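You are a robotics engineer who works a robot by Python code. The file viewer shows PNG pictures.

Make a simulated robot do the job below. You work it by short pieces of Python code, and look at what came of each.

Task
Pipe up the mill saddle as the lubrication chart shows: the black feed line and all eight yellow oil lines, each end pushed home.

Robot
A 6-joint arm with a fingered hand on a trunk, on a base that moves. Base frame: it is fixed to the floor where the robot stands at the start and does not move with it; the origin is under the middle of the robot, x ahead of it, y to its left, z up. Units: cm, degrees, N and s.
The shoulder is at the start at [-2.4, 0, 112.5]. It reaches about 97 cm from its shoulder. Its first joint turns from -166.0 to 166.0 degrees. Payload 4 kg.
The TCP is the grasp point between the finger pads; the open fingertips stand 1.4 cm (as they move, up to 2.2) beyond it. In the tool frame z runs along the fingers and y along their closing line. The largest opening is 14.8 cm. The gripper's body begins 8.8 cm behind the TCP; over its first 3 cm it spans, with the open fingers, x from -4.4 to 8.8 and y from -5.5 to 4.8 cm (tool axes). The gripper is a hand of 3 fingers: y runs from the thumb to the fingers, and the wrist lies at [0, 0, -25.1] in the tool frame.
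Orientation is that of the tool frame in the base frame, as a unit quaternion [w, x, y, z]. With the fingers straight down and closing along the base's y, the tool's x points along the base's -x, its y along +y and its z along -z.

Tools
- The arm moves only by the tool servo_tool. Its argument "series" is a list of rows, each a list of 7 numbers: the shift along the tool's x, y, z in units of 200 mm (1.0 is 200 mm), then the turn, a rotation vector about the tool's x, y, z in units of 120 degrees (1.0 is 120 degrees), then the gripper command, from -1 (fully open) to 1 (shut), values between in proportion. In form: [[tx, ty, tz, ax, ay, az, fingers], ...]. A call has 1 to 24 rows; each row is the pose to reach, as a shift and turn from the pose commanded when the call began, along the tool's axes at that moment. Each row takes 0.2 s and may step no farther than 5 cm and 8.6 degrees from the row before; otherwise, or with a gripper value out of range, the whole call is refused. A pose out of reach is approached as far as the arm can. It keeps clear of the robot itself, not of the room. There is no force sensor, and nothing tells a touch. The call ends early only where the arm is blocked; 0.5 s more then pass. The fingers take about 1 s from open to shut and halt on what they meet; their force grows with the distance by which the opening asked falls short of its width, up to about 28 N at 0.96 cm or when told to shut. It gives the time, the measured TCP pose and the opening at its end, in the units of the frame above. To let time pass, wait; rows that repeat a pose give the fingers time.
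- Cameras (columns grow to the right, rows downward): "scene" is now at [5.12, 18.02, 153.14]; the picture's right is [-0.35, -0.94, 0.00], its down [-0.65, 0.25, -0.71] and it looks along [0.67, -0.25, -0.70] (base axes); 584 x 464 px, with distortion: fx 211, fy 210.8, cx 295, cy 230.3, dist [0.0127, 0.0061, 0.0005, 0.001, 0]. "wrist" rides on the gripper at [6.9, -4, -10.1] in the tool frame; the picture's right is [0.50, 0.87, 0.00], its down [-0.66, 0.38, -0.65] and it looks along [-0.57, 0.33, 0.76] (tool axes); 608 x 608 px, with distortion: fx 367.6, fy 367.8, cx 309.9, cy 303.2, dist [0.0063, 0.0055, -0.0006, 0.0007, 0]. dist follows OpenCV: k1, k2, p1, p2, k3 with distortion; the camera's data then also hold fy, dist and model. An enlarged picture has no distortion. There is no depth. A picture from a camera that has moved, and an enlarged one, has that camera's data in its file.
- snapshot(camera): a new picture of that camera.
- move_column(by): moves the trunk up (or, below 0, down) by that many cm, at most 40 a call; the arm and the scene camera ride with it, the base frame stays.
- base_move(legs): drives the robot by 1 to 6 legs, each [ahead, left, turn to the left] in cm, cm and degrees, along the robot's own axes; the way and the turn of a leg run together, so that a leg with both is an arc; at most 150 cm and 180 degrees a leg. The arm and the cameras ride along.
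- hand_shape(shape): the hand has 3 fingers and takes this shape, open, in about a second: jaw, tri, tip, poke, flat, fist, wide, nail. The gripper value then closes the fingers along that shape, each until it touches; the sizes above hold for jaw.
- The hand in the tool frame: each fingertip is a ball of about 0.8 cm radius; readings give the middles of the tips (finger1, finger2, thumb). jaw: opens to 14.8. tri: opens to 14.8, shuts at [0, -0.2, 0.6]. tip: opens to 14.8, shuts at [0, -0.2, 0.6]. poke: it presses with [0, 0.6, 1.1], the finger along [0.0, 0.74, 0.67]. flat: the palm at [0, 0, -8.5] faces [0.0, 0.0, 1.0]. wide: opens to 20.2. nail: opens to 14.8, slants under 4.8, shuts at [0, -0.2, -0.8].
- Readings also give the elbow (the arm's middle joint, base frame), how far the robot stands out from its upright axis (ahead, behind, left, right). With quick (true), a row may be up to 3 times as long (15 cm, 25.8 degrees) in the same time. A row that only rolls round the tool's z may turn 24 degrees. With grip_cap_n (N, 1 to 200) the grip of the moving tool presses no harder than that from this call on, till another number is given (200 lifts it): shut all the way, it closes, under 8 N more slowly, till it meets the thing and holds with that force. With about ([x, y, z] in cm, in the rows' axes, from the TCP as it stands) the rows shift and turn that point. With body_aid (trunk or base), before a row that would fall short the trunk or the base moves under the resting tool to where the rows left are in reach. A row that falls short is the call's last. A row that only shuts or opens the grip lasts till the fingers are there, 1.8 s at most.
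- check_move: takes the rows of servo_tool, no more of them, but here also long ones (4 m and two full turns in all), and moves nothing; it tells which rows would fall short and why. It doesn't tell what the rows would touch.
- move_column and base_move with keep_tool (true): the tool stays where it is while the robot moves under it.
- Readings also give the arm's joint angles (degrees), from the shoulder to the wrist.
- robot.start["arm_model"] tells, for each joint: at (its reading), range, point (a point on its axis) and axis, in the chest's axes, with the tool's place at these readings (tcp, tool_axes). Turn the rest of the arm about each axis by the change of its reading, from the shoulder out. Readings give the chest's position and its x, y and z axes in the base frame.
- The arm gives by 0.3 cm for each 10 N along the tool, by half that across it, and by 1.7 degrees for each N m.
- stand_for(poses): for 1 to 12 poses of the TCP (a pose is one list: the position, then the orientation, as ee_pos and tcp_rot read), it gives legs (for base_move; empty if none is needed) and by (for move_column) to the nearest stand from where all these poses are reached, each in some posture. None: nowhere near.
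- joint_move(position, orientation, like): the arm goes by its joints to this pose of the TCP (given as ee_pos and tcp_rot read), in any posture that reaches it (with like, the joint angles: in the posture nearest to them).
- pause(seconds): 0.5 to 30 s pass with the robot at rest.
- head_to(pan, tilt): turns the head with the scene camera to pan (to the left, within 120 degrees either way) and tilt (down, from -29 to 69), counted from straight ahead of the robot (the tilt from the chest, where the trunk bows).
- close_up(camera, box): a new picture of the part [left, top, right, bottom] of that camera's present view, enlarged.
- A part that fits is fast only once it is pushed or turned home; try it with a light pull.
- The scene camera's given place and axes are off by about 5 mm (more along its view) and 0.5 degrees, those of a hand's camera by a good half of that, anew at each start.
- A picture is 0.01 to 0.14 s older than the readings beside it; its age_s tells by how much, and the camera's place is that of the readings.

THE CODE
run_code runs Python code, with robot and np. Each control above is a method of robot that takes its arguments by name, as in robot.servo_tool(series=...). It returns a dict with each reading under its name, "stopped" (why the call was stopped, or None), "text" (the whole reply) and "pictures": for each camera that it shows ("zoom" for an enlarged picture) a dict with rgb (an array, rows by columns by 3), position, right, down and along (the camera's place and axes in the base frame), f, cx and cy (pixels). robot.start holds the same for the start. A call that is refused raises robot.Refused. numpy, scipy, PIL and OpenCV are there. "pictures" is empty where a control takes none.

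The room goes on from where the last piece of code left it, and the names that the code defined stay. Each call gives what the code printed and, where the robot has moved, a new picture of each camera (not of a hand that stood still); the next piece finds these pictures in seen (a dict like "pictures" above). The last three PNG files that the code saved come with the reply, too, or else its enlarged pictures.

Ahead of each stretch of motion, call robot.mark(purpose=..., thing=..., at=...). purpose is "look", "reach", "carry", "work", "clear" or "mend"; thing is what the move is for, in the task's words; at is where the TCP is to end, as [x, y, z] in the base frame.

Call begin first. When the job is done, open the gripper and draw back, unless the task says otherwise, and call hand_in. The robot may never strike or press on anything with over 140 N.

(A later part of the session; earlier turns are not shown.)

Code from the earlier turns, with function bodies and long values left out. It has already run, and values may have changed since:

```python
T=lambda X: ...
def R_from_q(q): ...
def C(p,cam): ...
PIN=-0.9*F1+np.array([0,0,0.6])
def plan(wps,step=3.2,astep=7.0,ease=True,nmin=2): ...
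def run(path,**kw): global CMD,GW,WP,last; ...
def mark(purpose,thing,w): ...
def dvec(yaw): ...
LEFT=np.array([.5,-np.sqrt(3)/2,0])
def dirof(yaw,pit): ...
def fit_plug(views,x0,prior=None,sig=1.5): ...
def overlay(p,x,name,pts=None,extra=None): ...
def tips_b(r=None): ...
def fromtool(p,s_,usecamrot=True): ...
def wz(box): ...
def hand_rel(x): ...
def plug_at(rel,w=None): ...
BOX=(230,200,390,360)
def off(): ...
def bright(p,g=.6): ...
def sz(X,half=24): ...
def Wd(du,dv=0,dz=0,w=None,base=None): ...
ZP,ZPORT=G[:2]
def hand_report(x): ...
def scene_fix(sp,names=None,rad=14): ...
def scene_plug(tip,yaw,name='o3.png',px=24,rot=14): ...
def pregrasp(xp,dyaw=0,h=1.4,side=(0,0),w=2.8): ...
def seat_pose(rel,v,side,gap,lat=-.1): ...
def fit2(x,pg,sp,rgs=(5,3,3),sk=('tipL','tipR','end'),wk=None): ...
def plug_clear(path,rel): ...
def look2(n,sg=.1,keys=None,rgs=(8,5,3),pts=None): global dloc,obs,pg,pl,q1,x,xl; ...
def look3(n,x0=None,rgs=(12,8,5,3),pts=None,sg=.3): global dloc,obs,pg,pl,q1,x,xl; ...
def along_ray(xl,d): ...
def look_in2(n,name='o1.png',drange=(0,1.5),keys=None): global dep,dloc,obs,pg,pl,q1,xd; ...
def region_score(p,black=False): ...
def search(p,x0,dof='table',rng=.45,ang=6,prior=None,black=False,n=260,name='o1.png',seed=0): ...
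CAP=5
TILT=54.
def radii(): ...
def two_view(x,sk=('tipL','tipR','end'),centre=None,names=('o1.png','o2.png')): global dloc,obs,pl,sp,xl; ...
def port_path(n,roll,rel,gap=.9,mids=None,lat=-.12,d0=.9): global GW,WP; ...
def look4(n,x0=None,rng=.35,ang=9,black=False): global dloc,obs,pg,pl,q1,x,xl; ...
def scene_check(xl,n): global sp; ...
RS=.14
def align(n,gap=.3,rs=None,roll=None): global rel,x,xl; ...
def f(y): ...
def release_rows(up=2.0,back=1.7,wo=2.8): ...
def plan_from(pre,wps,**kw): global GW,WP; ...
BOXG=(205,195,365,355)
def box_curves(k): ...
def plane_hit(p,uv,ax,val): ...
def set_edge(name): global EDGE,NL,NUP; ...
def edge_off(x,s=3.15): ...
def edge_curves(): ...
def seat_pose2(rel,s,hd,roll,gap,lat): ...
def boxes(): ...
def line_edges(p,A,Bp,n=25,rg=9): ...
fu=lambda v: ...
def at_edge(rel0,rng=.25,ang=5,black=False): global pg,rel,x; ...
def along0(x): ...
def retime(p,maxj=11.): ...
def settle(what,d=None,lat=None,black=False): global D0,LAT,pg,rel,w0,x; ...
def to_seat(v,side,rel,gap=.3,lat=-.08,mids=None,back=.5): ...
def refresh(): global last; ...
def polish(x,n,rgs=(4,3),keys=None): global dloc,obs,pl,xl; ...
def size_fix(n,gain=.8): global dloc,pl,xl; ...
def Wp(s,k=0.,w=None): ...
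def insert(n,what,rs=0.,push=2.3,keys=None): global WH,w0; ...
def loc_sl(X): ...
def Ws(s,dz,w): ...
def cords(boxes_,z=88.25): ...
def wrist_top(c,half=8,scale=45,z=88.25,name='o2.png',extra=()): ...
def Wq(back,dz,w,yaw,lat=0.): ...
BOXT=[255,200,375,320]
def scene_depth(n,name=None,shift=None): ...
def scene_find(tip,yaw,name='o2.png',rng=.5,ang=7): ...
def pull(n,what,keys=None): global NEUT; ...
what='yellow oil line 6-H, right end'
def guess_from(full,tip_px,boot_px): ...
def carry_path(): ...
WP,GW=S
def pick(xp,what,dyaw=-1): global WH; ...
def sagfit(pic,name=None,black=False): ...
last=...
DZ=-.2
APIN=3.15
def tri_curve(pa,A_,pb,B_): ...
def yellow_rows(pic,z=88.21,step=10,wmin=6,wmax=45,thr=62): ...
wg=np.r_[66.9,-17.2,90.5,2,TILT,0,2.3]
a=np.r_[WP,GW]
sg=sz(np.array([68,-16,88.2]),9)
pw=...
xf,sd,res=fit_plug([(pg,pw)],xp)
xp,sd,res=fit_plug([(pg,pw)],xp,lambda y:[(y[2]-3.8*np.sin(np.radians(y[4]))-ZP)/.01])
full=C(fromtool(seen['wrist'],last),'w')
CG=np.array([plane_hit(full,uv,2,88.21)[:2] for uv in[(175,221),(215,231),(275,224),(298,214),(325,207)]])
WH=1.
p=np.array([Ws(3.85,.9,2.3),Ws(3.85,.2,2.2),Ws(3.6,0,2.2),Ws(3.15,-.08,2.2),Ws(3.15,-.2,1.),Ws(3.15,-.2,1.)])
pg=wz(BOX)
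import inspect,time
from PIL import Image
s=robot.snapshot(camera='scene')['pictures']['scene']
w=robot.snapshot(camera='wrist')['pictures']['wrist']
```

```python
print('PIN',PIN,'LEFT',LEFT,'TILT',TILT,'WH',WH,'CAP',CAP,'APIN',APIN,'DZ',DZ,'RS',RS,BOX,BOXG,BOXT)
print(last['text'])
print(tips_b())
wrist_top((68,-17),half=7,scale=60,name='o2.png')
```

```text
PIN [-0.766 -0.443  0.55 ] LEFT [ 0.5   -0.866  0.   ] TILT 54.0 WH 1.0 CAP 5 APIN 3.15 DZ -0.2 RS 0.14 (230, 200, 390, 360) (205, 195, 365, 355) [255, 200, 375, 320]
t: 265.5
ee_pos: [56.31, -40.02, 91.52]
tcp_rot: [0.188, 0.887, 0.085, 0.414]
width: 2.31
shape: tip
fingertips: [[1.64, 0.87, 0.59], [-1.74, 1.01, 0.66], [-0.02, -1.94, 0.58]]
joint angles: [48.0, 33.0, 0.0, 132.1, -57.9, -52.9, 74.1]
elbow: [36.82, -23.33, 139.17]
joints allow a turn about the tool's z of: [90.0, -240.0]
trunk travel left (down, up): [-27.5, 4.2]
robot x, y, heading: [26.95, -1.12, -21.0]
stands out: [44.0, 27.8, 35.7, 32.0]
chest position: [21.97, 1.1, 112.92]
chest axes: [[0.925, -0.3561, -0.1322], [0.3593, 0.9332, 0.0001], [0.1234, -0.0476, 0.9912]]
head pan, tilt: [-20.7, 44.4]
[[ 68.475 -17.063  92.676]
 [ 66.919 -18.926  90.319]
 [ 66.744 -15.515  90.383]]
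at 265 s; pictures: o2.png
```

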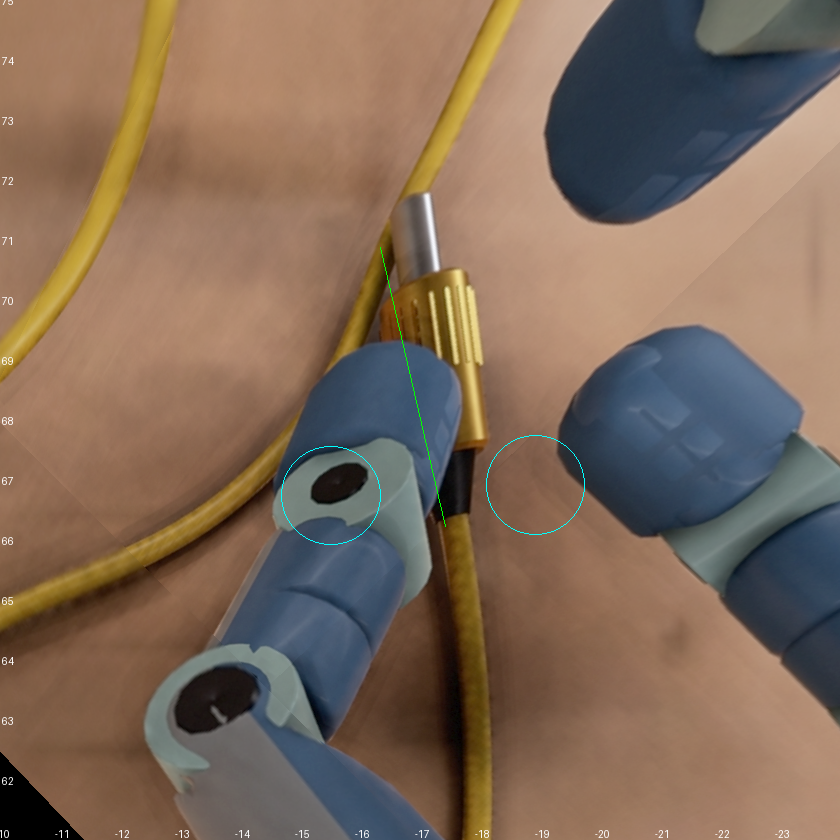

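```python
WH=1.0
mark('mend','yellow oil line 6-H: pick the dropped plug up again',Ws(3.15,-.2,1.))
r0=Ws(3.9,1.45,2.3);r0[3]=7.
rows=[r0,Ws(3.85,.8,2.3),Ws(3.75,.25,2.25),Ws(3.4,-.05,2.05),Ws(3.15,-.18,1.85),Ws(3.15,-.2,1.),Ws(3.15,-.2,1.)]
run(rows,grip_cap_n=CAP);print(radii());print(tips_b())
time.sleep(.3);pg=wz(BOXG);x=sagfit(pg,'o1.png');print(x.round(2))
wrist_top((69,-17),half=6,scale=60,name='o2.png')
```

```text
t 267.2 pinch [ 67.61 -16.87  88.56] err [-0.22  0.14  0.13] rot [ 0.18 -0.21 -0.05] w 1.81 [[0.81, 0.5, 0.23], [-1.15, 0.93, 0.5], [0.04, -1.36, 0.32]] q [49.5, 38.1, 0.0, 125.4, -70.2, -54.7, 76.0]
[0.95 1.48 1.36]
[[ 68.408 -16.731  90.238]
 [ 68.057 -18.185  88.874]
 [ 67.311 -15.708  88.892]]
plug [ 71.26 -16.1   88.56  14.16  -1.  ] score 0.8 0.77 res 0.6
centred: f1 [ 2.83 -0.04  1.45] | f2 [ 3.5  -1.37  0.08] | th [3.62 1.21 0.09] rel tilt 55.2 rel yaw 2.1
[ 71.12 -16.    88.74  14.16  -1.  ]
at 267 s; pictures: scene, wrist, o1.png, o2.png
```

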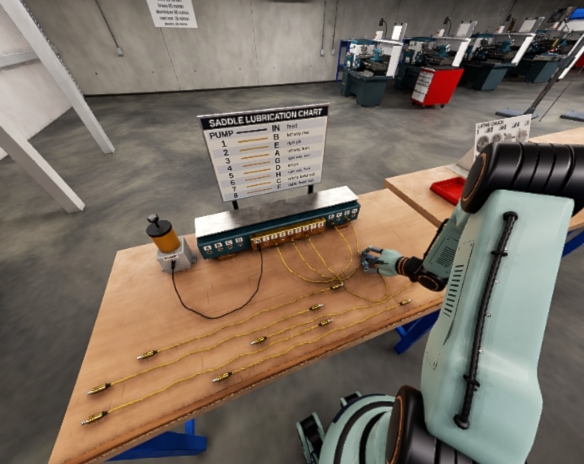

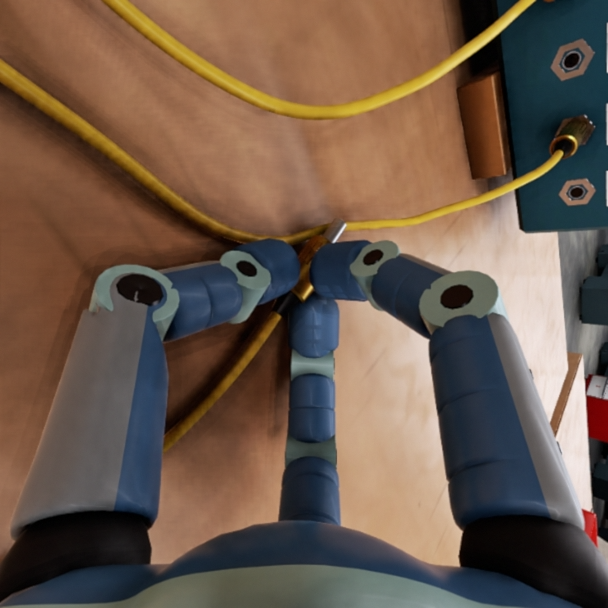

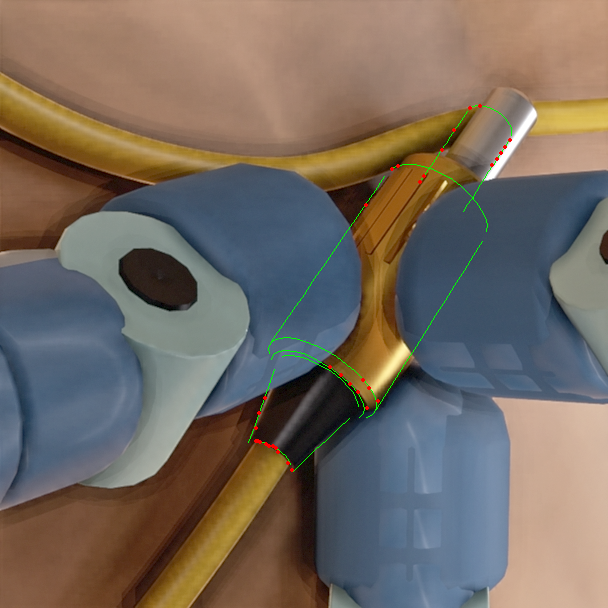

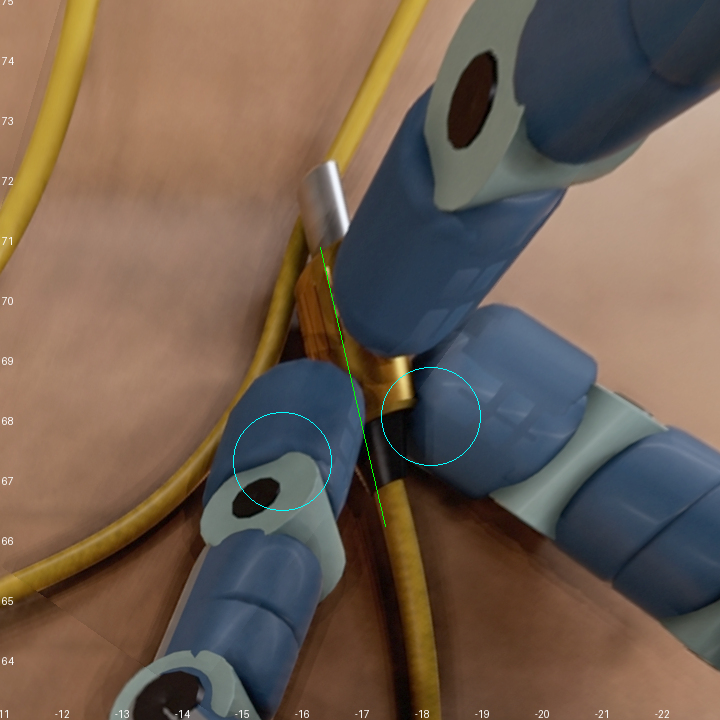

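```python
x0=x.copy();x0[:3]+=.15*dirof(*x[3:]);x0[2]+=.3;x0[4]=6
x=search(pg,x0,'free',rng=.4,ang=7,name='o1.png',n=500)
o_=T(pg['position']);m=x[:3]-2.5*dirof(*x[3:]);r=(m-o_)/np.linalg.norm(m-o_);R=T(R_from_q(last['tcp_rot']).T).T;l=R@LEFT;c=(tips_b()[1]+tips_b()[2])/2
hand_report(x);mid=x[:3]-3.2*dirof(*x[3:]);xc_=x.copy();xc_[:3]+=r*((c-mid)@l)/(r@l);hand_report(xc_);print(xc_.round(2))
sp=scene_fix(sz(xc_[:3]-1.5*dvec(xc_[3]),14));overlay(bright(sp,.8),xc_,'o2.png')
```

```text
plug [ 71.12 -15.81  89.14  16.54   4.65] score 0.9 0.9 res 0.5
f1 [ 2.76 -0.11  1.32] | f2 [ 3.62 -1.4   0.02] | th [3.63 1.19 0.05] rel tilt 49.6 rel yaw 4.5
f1 [2.87 0.04 1.53] | f2 [ 3.73 -1.25  0.23] | th [3.74 1.34 0.26] rel tilt 49.6 rel yaw 4.5
[ 71.28 -15.92  88.94  16.54   4.65]
scene fix []
at 267 s; pictures: o1.png, o2.png
```

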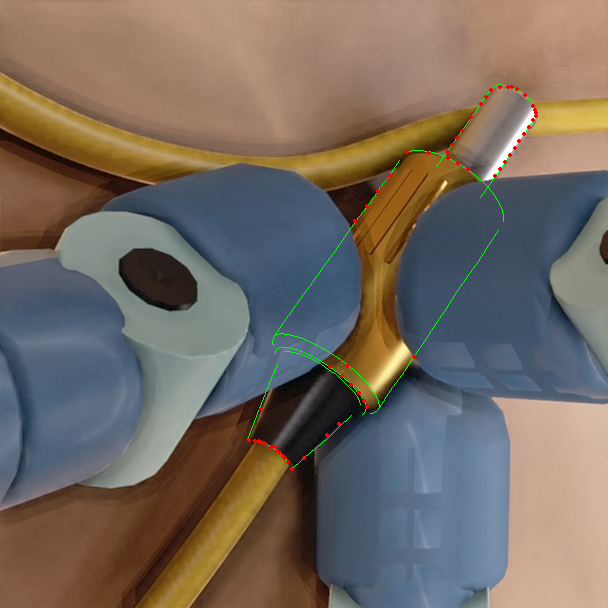

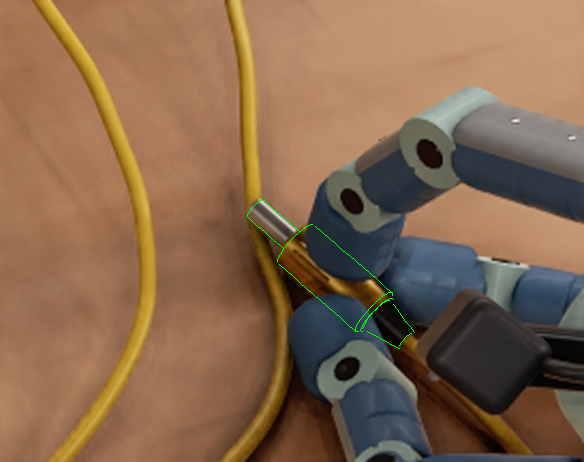

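```python
w0=np.r_[WP,WH];dv_=dvec(15.5)
def Wf(s,dz,w,yaw=None):
    b=w0.copy();b[:3]+=s*dv_+[0,0,dz];b[6]=w
    if yaw is not None:b[3]=yaw
    return b
run([Wf(-.15,.25,1.85,13),Wf(.1,.3,2.05,14),Wf(.45,.2,1.95,14.5),Wf(.5,.05,1.8,14.5),Wf(.5,.05,1.,14.5),Wf(.5,.05,1.,14.5)],grip_cap_n=CAP);print(radii());print(tips_b())
time.sleep(.3);pg=wz(BOXG)
def cfit(x0,name='o1.png',rng=.4,ang=7,black=False):
    x=search(pg,x0,'free',rng=rng,ang=ang,name=name,n=500,black=black)
    o_=T(pg['position']);m=x[:3]-2.5*dirof(*x[3:]);r=(m-o_)/np.linalg.norm(m-o_);R=T(R_from_q(last['tcp_rot']).T).T;l=R@LEFT;c=(tips_b()[1]+tips_b()[2])/2
    mid=x[:3]-3.2*dirof(*x[3:]);x=x.copy();x[:3]+=r*((c-mid)@l)/(r@l);print('centred',x.round(2));hand_report(x);return x
x=cfit(xc_+np.r_[.15*dv_,0,0])
sp=scene_fix(sz(x[:3]-1.5*dvec(x[3]),14));overlay(bright(sp,.8),x,'o2.png')
```

```text
t 268.8 pinch [ 68.4  -16.96  88.58] err [ 0.09 -0.08  0.1 ] rot [ 0.09 -0.08 -0.02] w 1.71 [[0.81, 0.5, 0.23], [-1.15, 0.93, 0.5], [-0.07, -1.14, 0.43]] q [49.3, 38.6, 0.0, 123.5, -73.1, -54.6, 77.4]
[0.95 1.48 1.14]
[[ 69.196 -16.78   90.256]
 [ 68.904 -18.251  88.895]
 [ 68.209 -16.021  88.858]]
plug [ 71.81 -15.63  89.01  20.77   4.04] score 0.9 0.89 res 0.48
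centred [ 72.16 -15.84  88.58  20.77   4.04]
f1 [2.98 0.16 1.89] | f2 [ 3.87 -1.1   0.58] | th [3.73 1.23 0.55] rel tilt 50.0 rel yaw 6.3
scene fix []
at 269 s; pictures: scene, wrist, o1.png, o2.png
```

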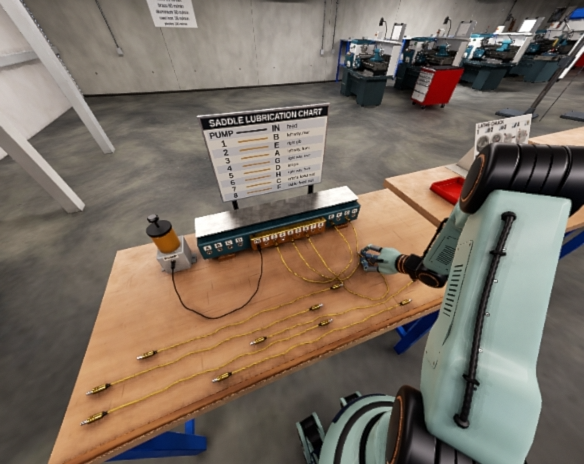

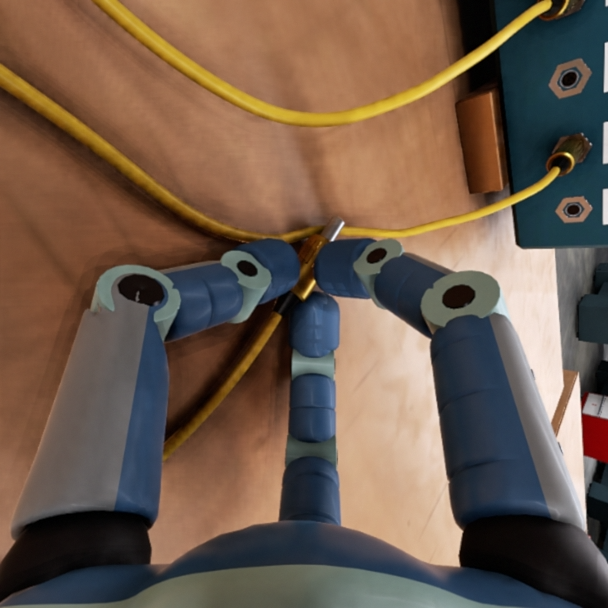

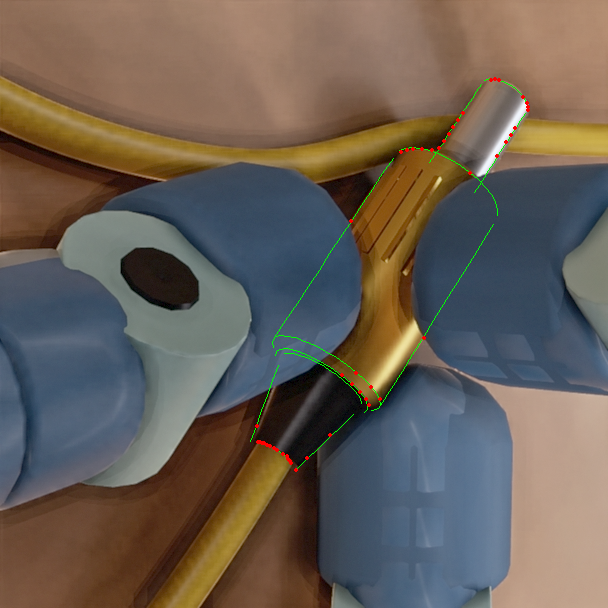

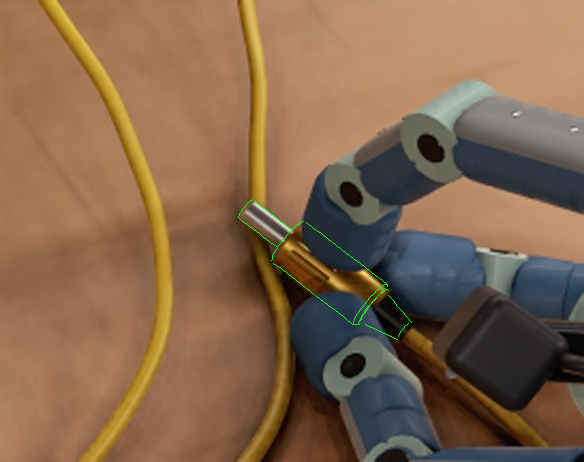

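```python
w0=np.r_[WP,WH];dv_=dvec(20.)
run([Wf(0,.3,2.2,16),Wf(.0,.55,2.9,18),Wf(.3,.6,2.9,19.5),Wf(.55,.6,2.9,20)],grip_cap_n=CAP);print(radii());print(tips_b())
time.sleep(.3);pg=wz(BOXG);x=search(pg,x+np.r_[-.15,.1,.25,0,0],'free',rng=.4,ang=7,name='o1.png',n=500);hand_report(x)
xp=x.copy();wrist_top((70,-16.5),half=6,scale=60,name='o3.png')
sp=scene_fix(sz(x[:3]-1.5*dvec(x[3]),14));overlay(bright(sp,.8),x,'o2.png')
```

```text
t 270.1 pinch [ 68.85 -16.62  89.05] err [ 0.02  0.07 -0.03] rot [-0.02 -0.12 -0.02] w 2.79 [[1.9, 1.03, 0.62], [-1.87, 1.13, 0.63], [0.02, -2.03, 0.42]] q [49.7, 38.9, 0.0, 119.9, -80.8, -55.5, 81.0]
[2.16 2.18 2.03]
[[ 70.557 -15.935  91.477]
 [ 69.467 -18.432  88.868]
 [ 68.081 -15.018  89.034]]
plug [ 71.73 -15.81  89.08  21.81   7.53] score 1.1 1.1 res 0.67
f1 [0.81 0.3  2.53] | f2 [ 3.07 -1.6   0.18] | th [3.07 2.09 0.37] rel tilt 46.6 rel yaw 1.8
scene fix []
at 270 s; pictures: scene, wrist, o1.png, o3.png, o2.png
```

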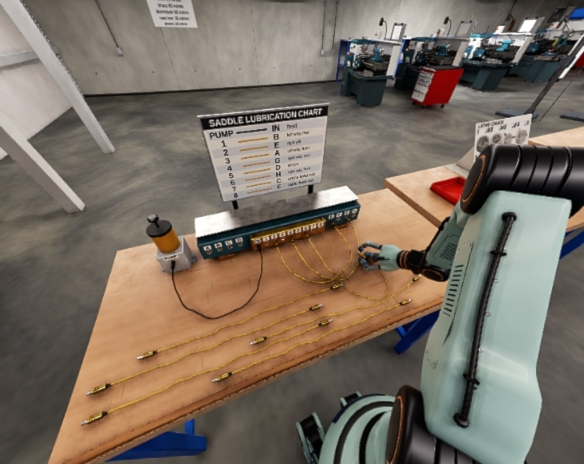

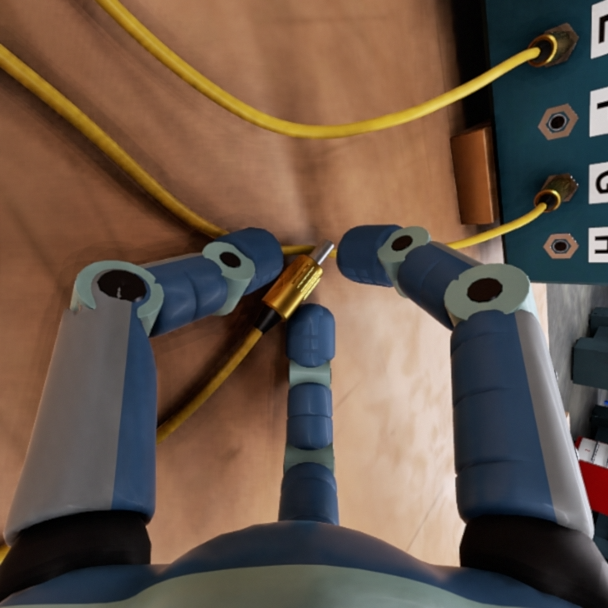

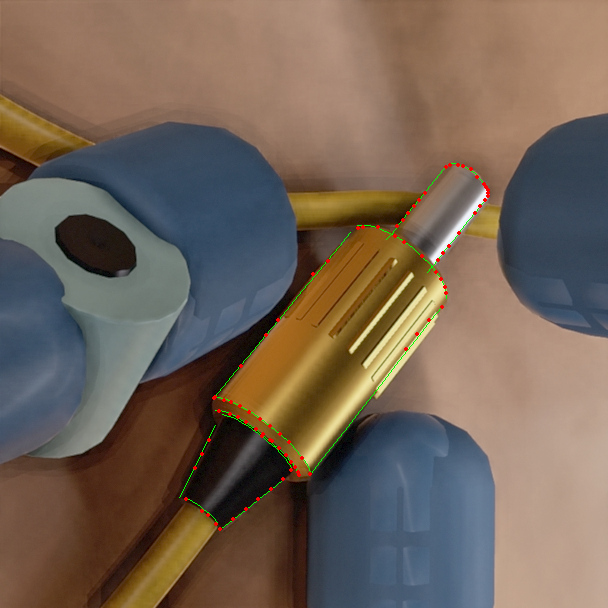

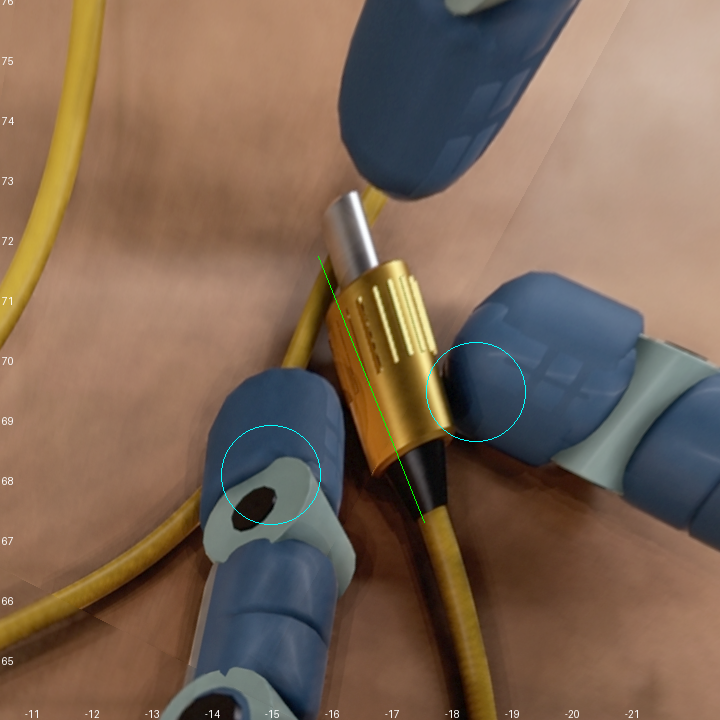

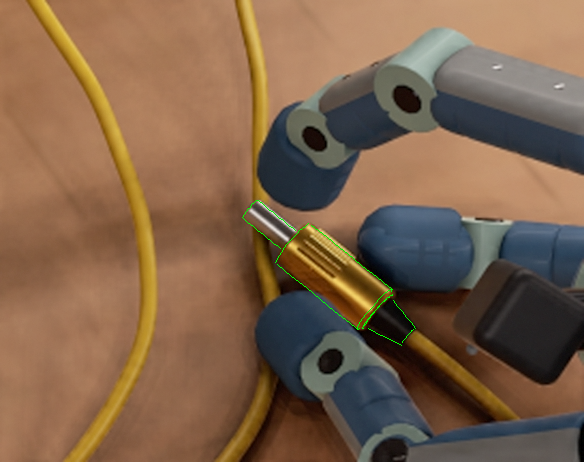

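```python
w0=np.r_[WP,WH];dv_=dvec(21.5);lv_=dvec(111.5)
def Wf(s,l,dz,w,yaw=None):
    b=w0.copy();b[:3]+=s*dv_+l*lv_+[0,0,dz];b[6]=w
    if yaw is not None:b[3]=yaw
    return b
run([Wf(-.05,-.15,-.2,2.35,21),Wf(-.1,-.25,-.45,2.0,21),Wf(-.1,-.25,-.58,1.,21),Wf(-.1,-.25,-.58,1.,21)],grip_cap_n=CAP);print(radii());print(tips_b())
time.sleep(.3);pg=wz(BOXG);x=cfit(x+np.r_[.15,0,-.1,0,0])
xp=x.copy();wrist_top((70,-16.5),half=6,scale=60,name='o3.png')
sp=scene_fix(sz(x[:3]-1.5*dvec(x[3]),14));overlay(bright(sp,.8),x,'o2.png')
```

```text
t 271.4 pinch [ 68.67 -16.94  88.63] err [-0.15  0.03  0.13] rot [ 0.08 -0.18 -0.05] w 1.54 [[0.82, 0.51, 0.28], [-1.18, 0.84, 0.53], [-0.02, -1.26, 0.41]] q [50.2, 40.1, 0.0, 118.8, -82.1, -56.1, 80.9]
[0.97 1.45 1.26]
[[ 69.486 -16.657  90.289]
 [ 69.279 -18.113  88.872]
 [ 68.306 -15.917  88.905]]
plug [ 71.86 -15.84  88.85  23.69   6.19] score 0.9 0.89 res 0.66
centred [ 71.69 -15.74  89.06  23.69   6.19]
f1 [2.23 0.04 1.48] | f2 [ 3.16 -1.2   0.15] | th [3.16 1.2  0.19] rel tilt 48.0 rel yaw 2.7
scene fix []
at 271 s; pictures: scene, wrist, o1.png, o3.png, o2.png
```

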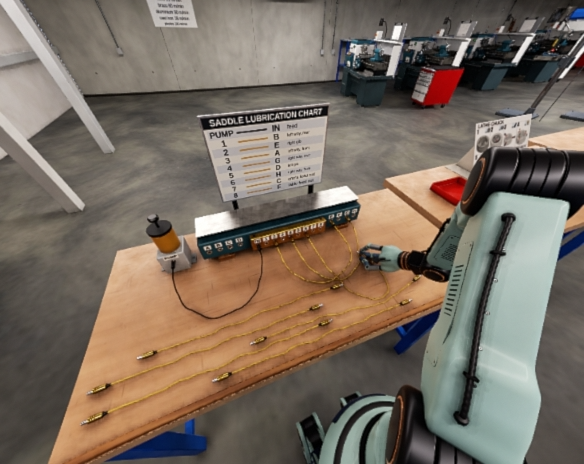

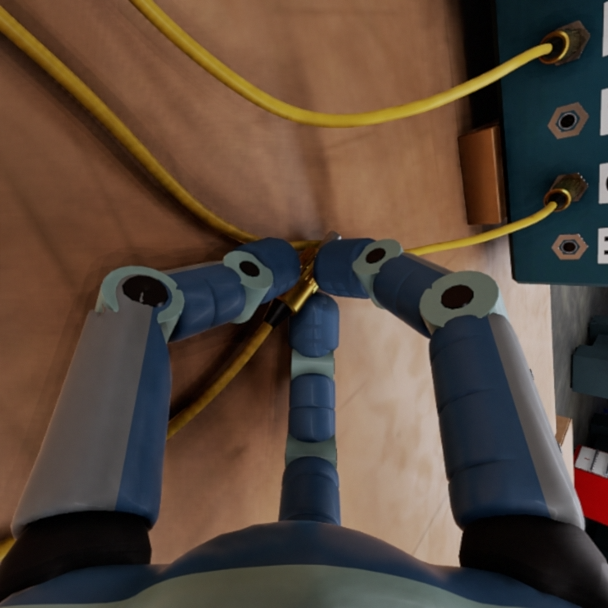

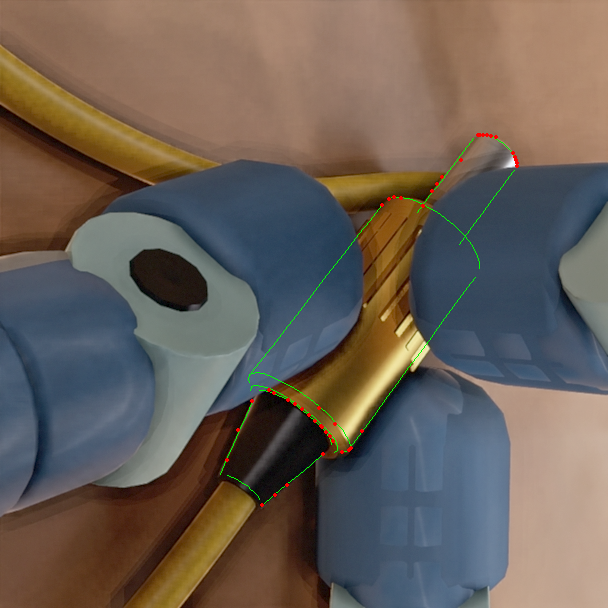

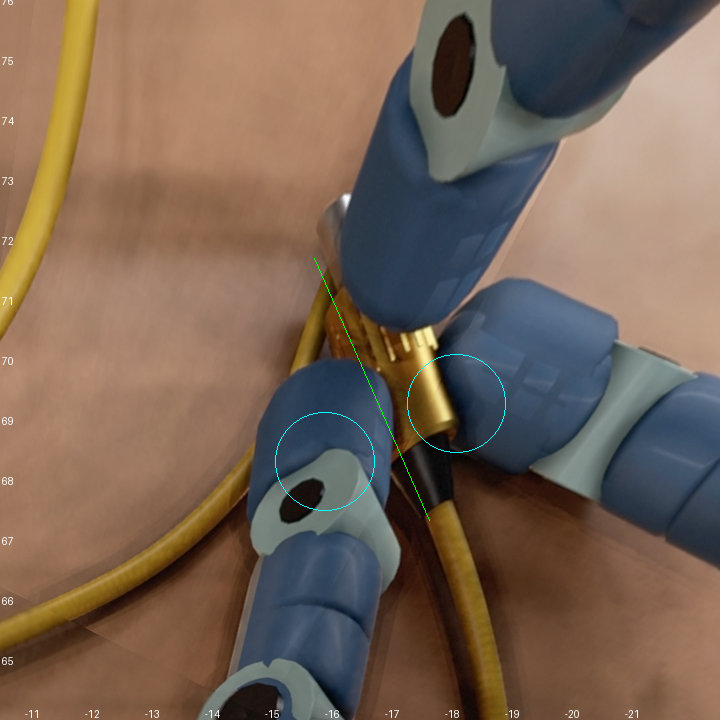

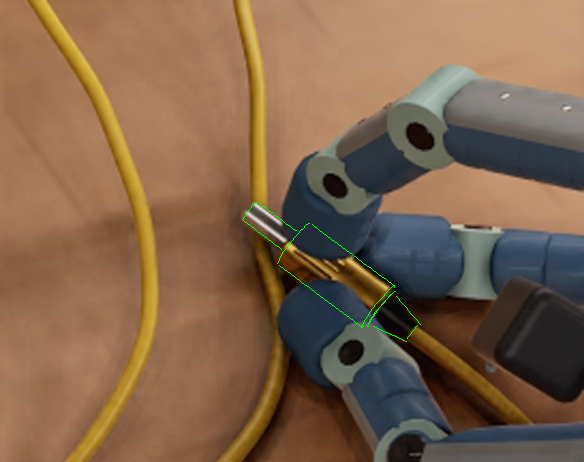

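```python
rel=hand_rel(x);print(rel)
wa=np.array([70.1,-15.45,90.3,14,TILT,0,1.0])
mark('mend','yellow oil line 6-H: lift the plug to settle it in the grip',wa)
m1=np.r_[WP,1.0];m1[2]=89.9
p=plan([m1,wa],step=.9,astep=4);p[:,6]=1.0;print(p.round(2));run(p,grip_cap_n=CAP);print(radii());print(tips_b())
time.sleep(.4);pg=wz(BOXG);x=cfit(plug_at(rel))
xp=x.copy();wrist_top((71,-15.5),half=6,scale=60,name='o3.png')
sp=scene_fix(sz(x[:3]-1.5*dvec(x[3]),14));overlay(bright(sp,.8),x,'o2.png')
```

```text
(array([1.209, 0.677, 2.922]), array([0.603, 0.293, 0.742]))
[[ 68.82 -16.96  88.74  21.    54.     0.     1.  ]
 [ 68.82 -16.96  89.44  21.    54.     0.     1.  ]
 [ 68.99 -16.76  90.1   20.08  54.     0.     1.  ]
 [ 69.5  -16.16  90.25  17.29  54.     0.     1.  ]
 [ 69.95 -15.63  90.3   14.84  54.     0.     1.  ]
 [ 70.1  -15.45  90.3   14.    54.     0.     1.  ]]
t 272.9 pinch [ 70.17 -15.48  90.27] err [ 0.07 -0.03 -0.03] rot [ 0.01  0.04 -0.07] w 1.34 [[0.82, 0.48, 0.32], [-1.25, 0.79, 0.47], [-0.08, -1.38, 0.52]] q [46.1, 35.5, 0.0, 124.2, -71.0, -52.7, 79.8]
[0.95 1.48 1.38]
[[ 71.042 -15.272  91.89 ]
 [ 70.539 -16.739  90.477]
 [ 69.943 -14.348  90.39 ]]
plug [ 73.34 -14.8   90.45  12.2    3.52] score 0.98 0.99 res 0.46
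centred [ 73.42 -14.85  90.35  12.2    3.52]
f1 [2.31 0.1  1.69] | f2 [ 3.2  -1.23  0.33] | th [3.28 1.23 0.24] rel tilt 50.4 rel yaw -1.7
scene fix []
at 273 s; pictures: scene, wrist, o1.png, o3.png, o2.png
```

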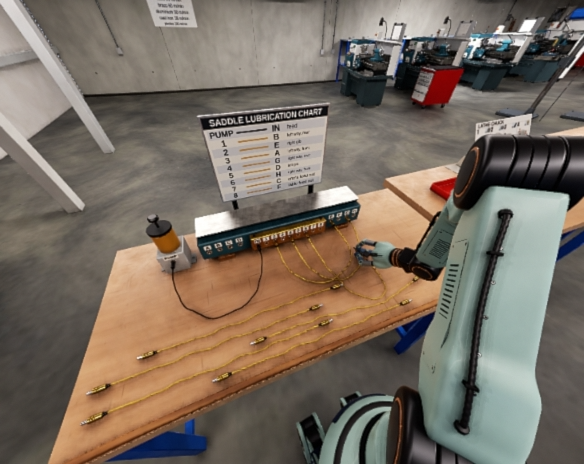

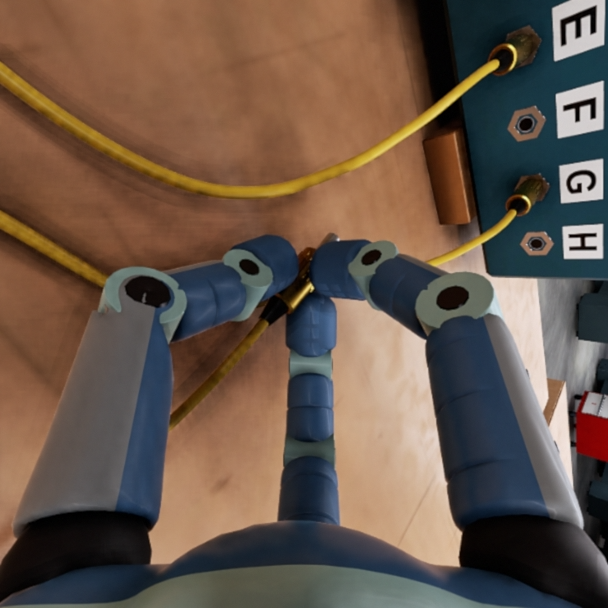

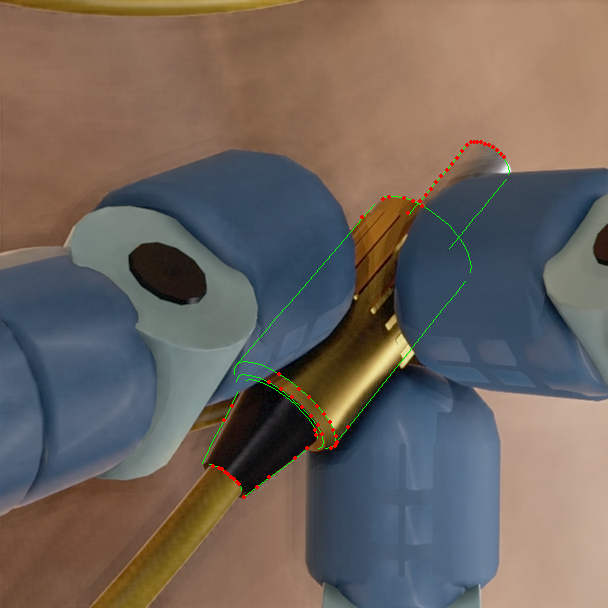

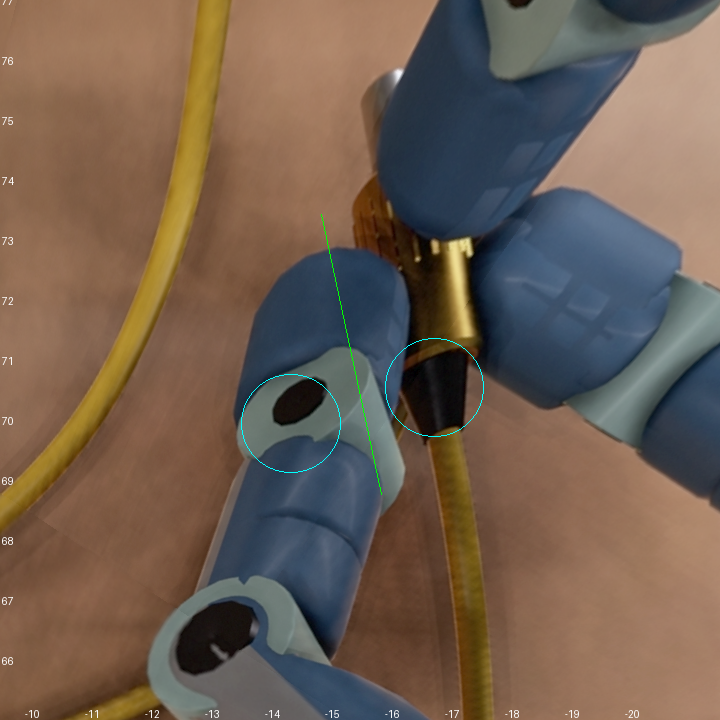

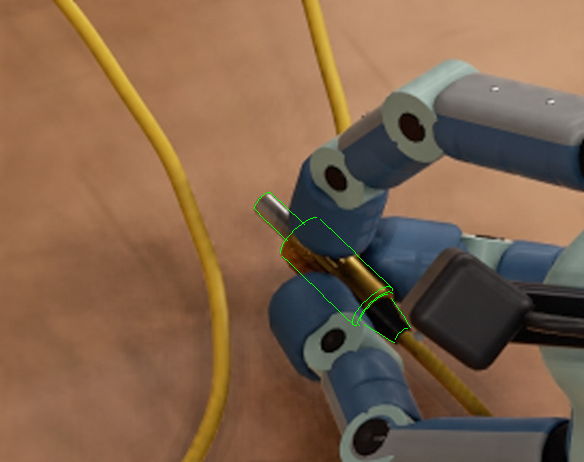

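```python
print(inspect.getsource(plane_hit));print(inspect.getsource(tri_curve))
print('cam',T(pg['position']).round(2))
pz=wz((255,285,295,325));Image.fromarray(bright(pz,.6)['rgb']).save('o1.png')
sp=sz(np.array([70,-15.5,88.5]),26);Image.fromarray(bright(sp,.8)['rgb']).resize((1168,928),Image.BICUBIC).save('o2.png');print('scene cam',T(sp['position']).round(1))
for z in(88.25,88.6,89.):
    print(z,[plane_hit(pg,q,z).round(2) for q in((200,421),(230,410))])
```

```text
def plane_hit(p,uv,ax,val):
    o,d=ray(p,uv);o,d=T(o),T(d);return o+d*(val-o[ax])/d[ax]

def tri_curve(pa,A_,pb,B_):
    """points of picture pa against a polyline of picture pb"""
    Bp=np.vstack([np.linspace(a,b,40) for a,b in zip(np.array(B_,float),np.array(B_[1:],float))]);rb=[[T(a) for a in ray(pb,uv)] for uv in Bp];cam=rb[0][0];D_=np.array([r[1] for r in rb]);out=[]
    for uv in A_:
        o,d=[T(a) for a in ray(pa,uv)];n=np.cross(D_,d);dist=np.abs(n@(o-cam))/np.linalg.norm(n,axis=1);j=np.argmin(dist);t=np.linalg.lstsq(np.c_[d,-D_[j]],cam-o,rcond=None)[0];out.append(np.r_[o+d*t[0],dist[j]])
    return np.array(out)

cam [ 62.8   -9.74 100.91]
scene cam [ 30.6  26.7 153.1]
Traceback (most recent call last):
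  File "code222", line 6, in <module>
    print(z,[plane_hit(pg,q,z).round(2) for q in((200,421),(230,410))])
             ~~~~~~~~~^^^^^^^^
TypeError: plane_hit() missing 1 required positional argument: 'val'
at 273 s; pictures: o1.png, o2.png
```

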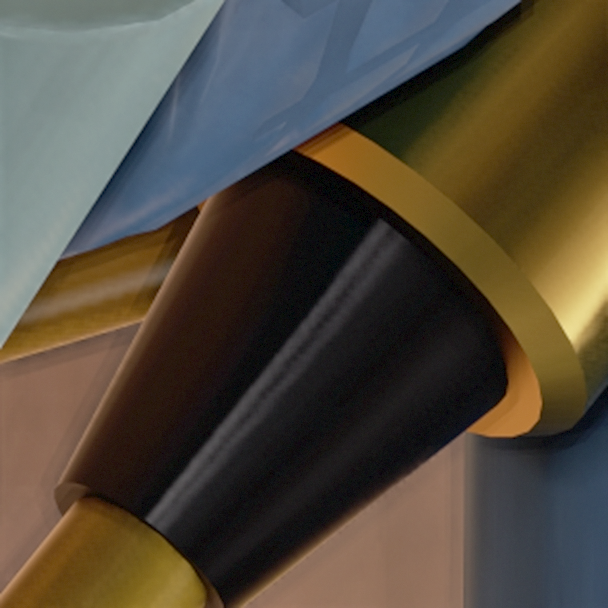

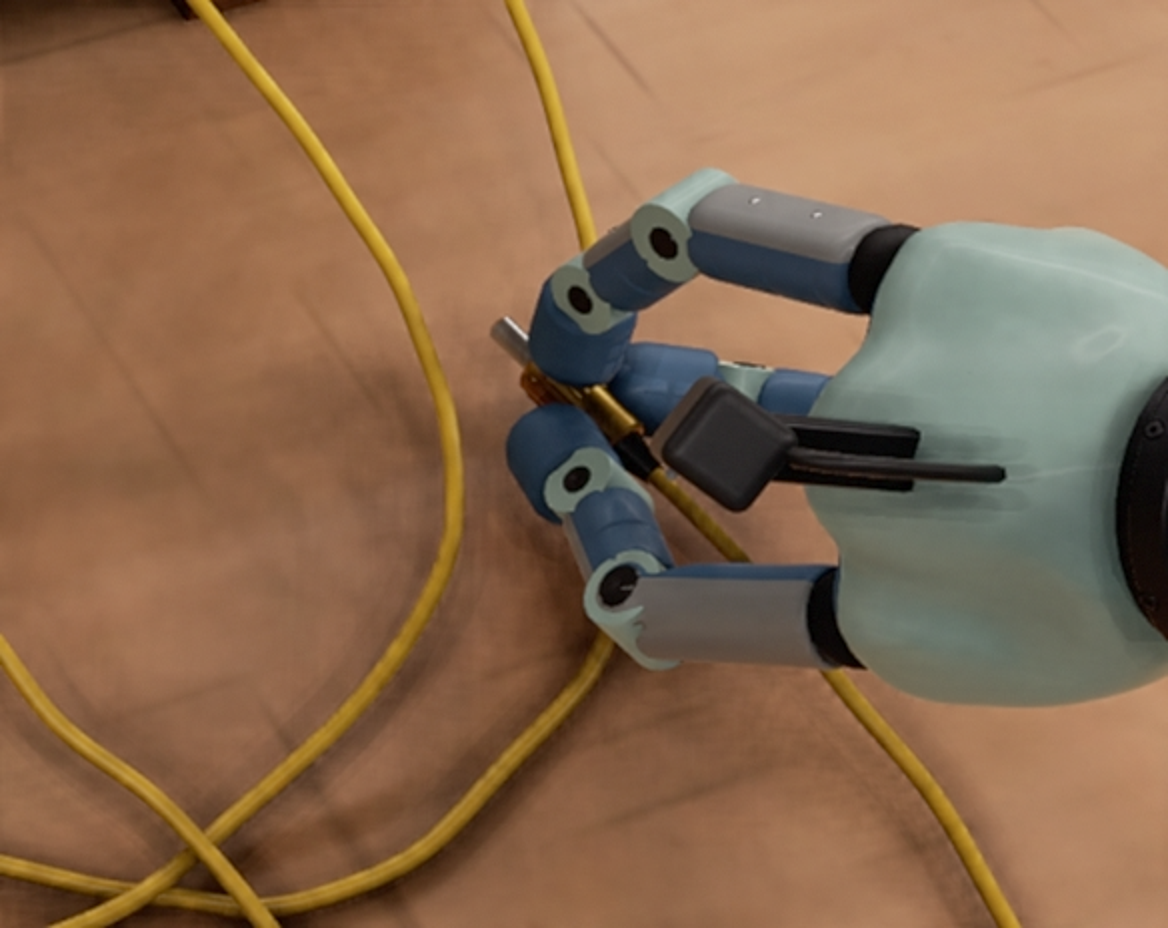

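```python
for z in(88.25,88.5,88.8,89.1):
    print(z,[plane_hit(pz,q,2,z).round(2) for q in((20,310),(160,263))])
for q in((590,240),(560,130),(515,10),(605,650),(540,730),(440,840)):
    print(q,[plane_hit(sp,(q[0]/2,q[1]/2),2,z).round(1) for z in(88.25,89.5,91)])
# width of the cord in the zoom -> distance
print(pz['f'],[ (z,round(.5*pz['f']/np.linalg.norm(plane_hit(pz,(90,285),2,z)-T(pz['position'])),1)) for z in(88.25,89,90)])
```

```text
88.25 [array([ 69.77, -16.05,  88.25]), array([ 70.24, -16.22,  88.25])]
88.5 [array([ 69.63, -15.93,  88.5 ]), array([ 70.1 , -16.09,  88.5 ])]
88.8 [array([ 69.47, -15.78,  88.8 ]), array([ 69.92, -15.94,  88.8 ])]
89.1 [array([ 69.3 , -15.63,  89.1 ]), array([ 69.74, -15.79,  89.1 ])]
(590, 240) [array([ 76.2, -19.6,  88.2]), array([ 75.4, -18.7,  89.5]), array([ 74.3, -17.7,  91. ])]
(560, 130) [array([ 79.6, -21. ,  88.2]), array([ 78.6, -20.1,  89.5]), array([ 77.5, -19. ,  91. ])]
(515, 10) [array([ 83.5, -22.2,  88.2]), array([ 82.5, -21.3,  89.5]), array([ 81.3, -20.2,  91. ])]
(605, 650) [array([ 66.1, -13.3,  88.2]), array([ 65.4, -12.6,  89.5]), array([ 64.6, -11.6,  91. ])]
(540, 730) [array([ 64.8, -10.9,  88.2]), array([ 64.2, -10.2,  89.5]), array([63.4, -9.3, 91. ])]
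(440, 840) [array([63.3, -7.5, 88.2]), array([62.6, -6.9, 89.5]), array([61.9, -6.1, 91. ])]
5580.2 [(88.25, np.float64(175.4)), (89, np.float64(186.4)), (90, np.float64(203.5))]
at 273 s; pictures: none, as the robot has not moved
```

```python
rel=hand_rel(x);w0=np.array([70.25,-16.17,88.55,13,TILT,0,1.0])
mark('mend','yellow oil line 6-H: settle plug in the grip',w0)
run([Wd(-.08,.35,1.55),Wd(0,.03,1.2),Wd(0,0,.85),Wd(0,0,.62)],grip_cap_n=5)
run([Wd(0,0,.35),Wd(0,0,.1),Wd(0,0,0)],grip_cap_n=1);print(radii());print(tips_b())
time.sleep(.5);pg=wz(BOXG);x=cfit(plug_at(rel)+np.r_[0,0,.35,0,0])
xp=x.copy();wrist_top((71,-15.5),half=6,scale=60,name='o3.png')
sp=scene_fix(sz(x[:3]-1.5*dvec(x[3]),14));overlay(bright(sp,.8),x,'o2.png')
```

```text
t 274.2 pinch [ 70.33 -16.18  89.01] err [ 0.08 -0.01 -0.16] rot [-0.08 -0.02  0.1 ] w 1.34 [[0.82, 0.48, 0.32], [-1.25, 0.79, 0.47], [-0.08, -1.38, 0.52]] q [46.3, 37.7, 0.0, 122.9, -69.7, -52.8, 78.8]
t 275.2 pinch [ 70.3  -16.15  88.7 ] err [0.05 0.02 0.15] rot [-0.06 -0.16 -0.04] w 1.24 [[0.98, 0.61, 0.49], [-1.1, 0.88, 0.5], [-0.08, -1.38, 0.52]] q [46.4, 38.3, 0.0, 122.8, -69.4, -53.2, 78.3]
[1.15 1.41 1.38]
[[ 71.42  -15.93   90.388]
 [ 70.763 -17.391  89.034]
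 [ 70.084 -15.016  88.818]]
plug [ 73.65 -15.5   89.    13.83   0.08] score 0.83 0.82 res 0.51
centred [ 73.55 -15.43  89.13  13.83   0.08]
f1 [2.18 0.02 1.26] | f2 [ 3.17 -1.23 -0.09] | th [ 3.26  1.23 -0.3 ] rel tilt 54.1 rel yaw 0.9
scene fix []
at 276 s; pictures: scene, wrist, o1.png, o3.png, o2.png
```

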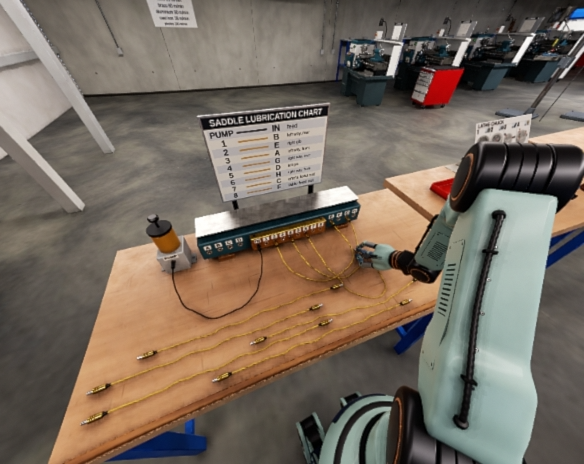

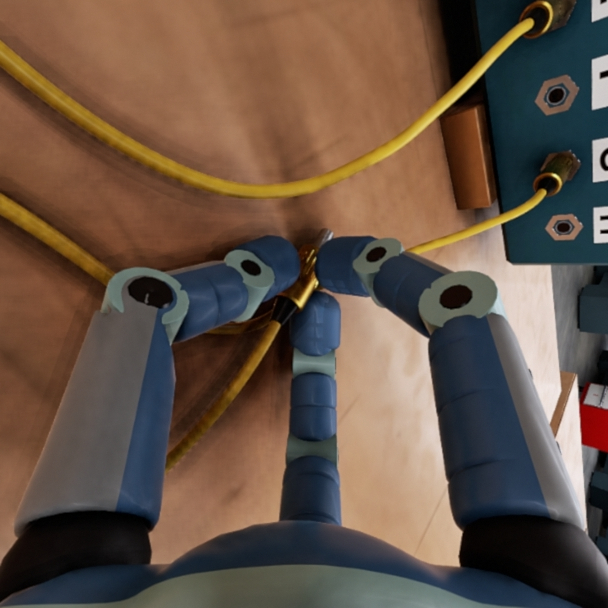

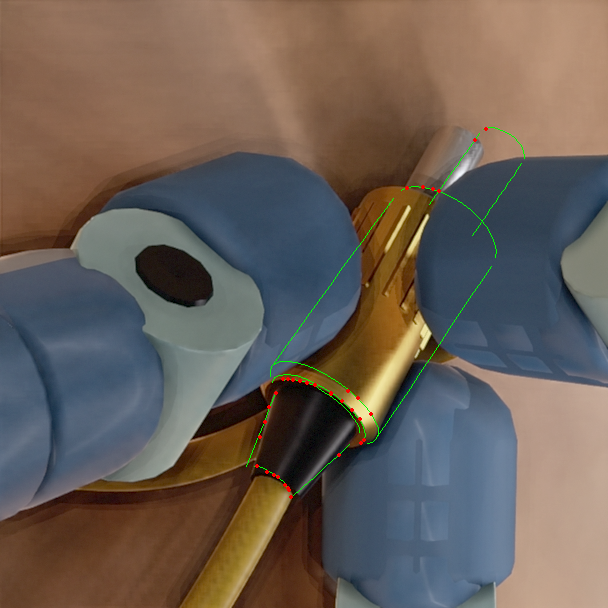

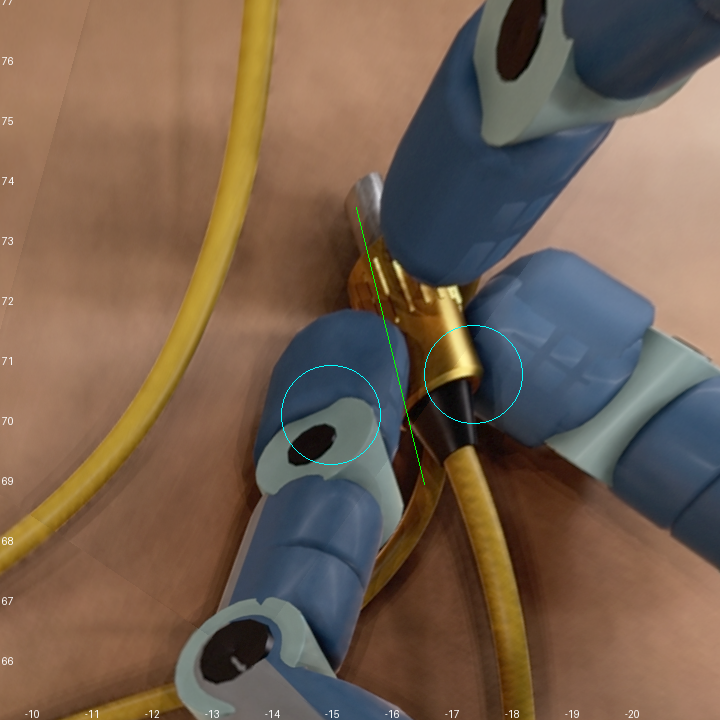

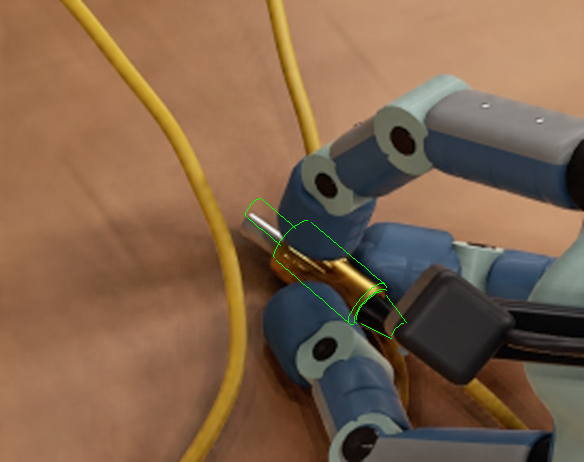

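```python
m=x[:3]-3.8*dirof(*x[3:]);x0=np.r_[m+3.8*dirof(17,-9),17,-9]
x=cfit(x0,rng=.3,ang=7)
overlay(bright(sp,.8),x,'o2.png');print(hand_rel(x))
```

```text
plug [ 73.49 -15.34  88.54  16.22  -7.1 ] score 0.93 0.93 res 0.47
centred [ 73.46 -15.32  88.58  16.22  -7.1 ]
f1 [ 2.34 -0.01  1.53] | f2 [ 3.2  -1.24  0.06] | th [ 3.16  1.23 -0.16] rel tilt 61.2 rel yaw 3.2
(array([0.89 , 0.38 , 3.307]), array([0.444, 0.191, 0.875]))
at 276 s; pictures: o1.png, o2.png
```

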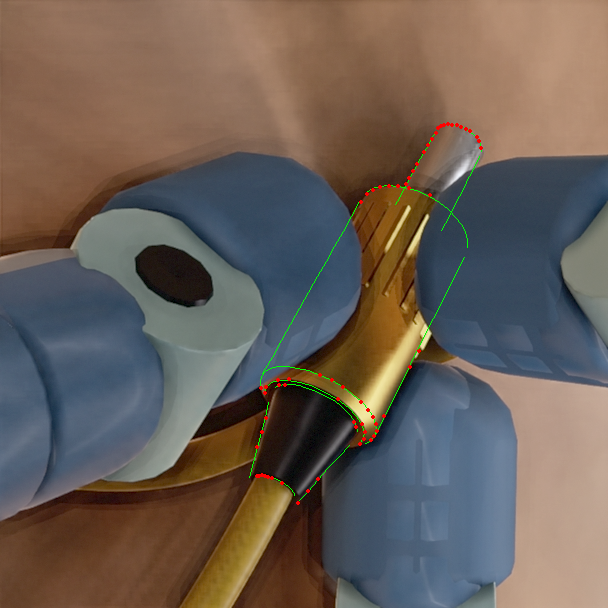

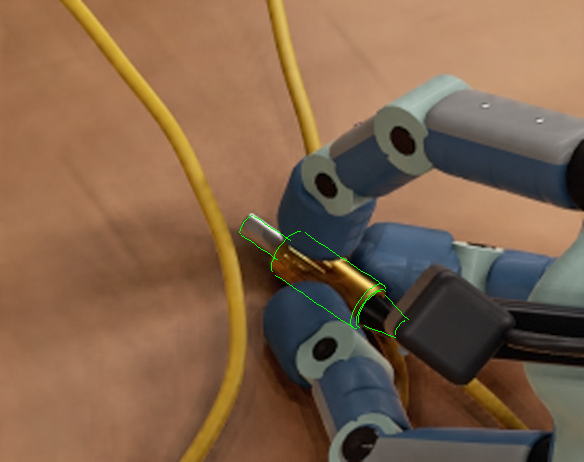

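```python
r=robot.snapshot(camera='wrist');print(r['text']);print({k:v for k,v in r.items() if k not in('pictures','text')})
```

```text
taken
{'stopped': None, 'taken': ''}
at 276 s; pictures: none, as the robot has not moved
```

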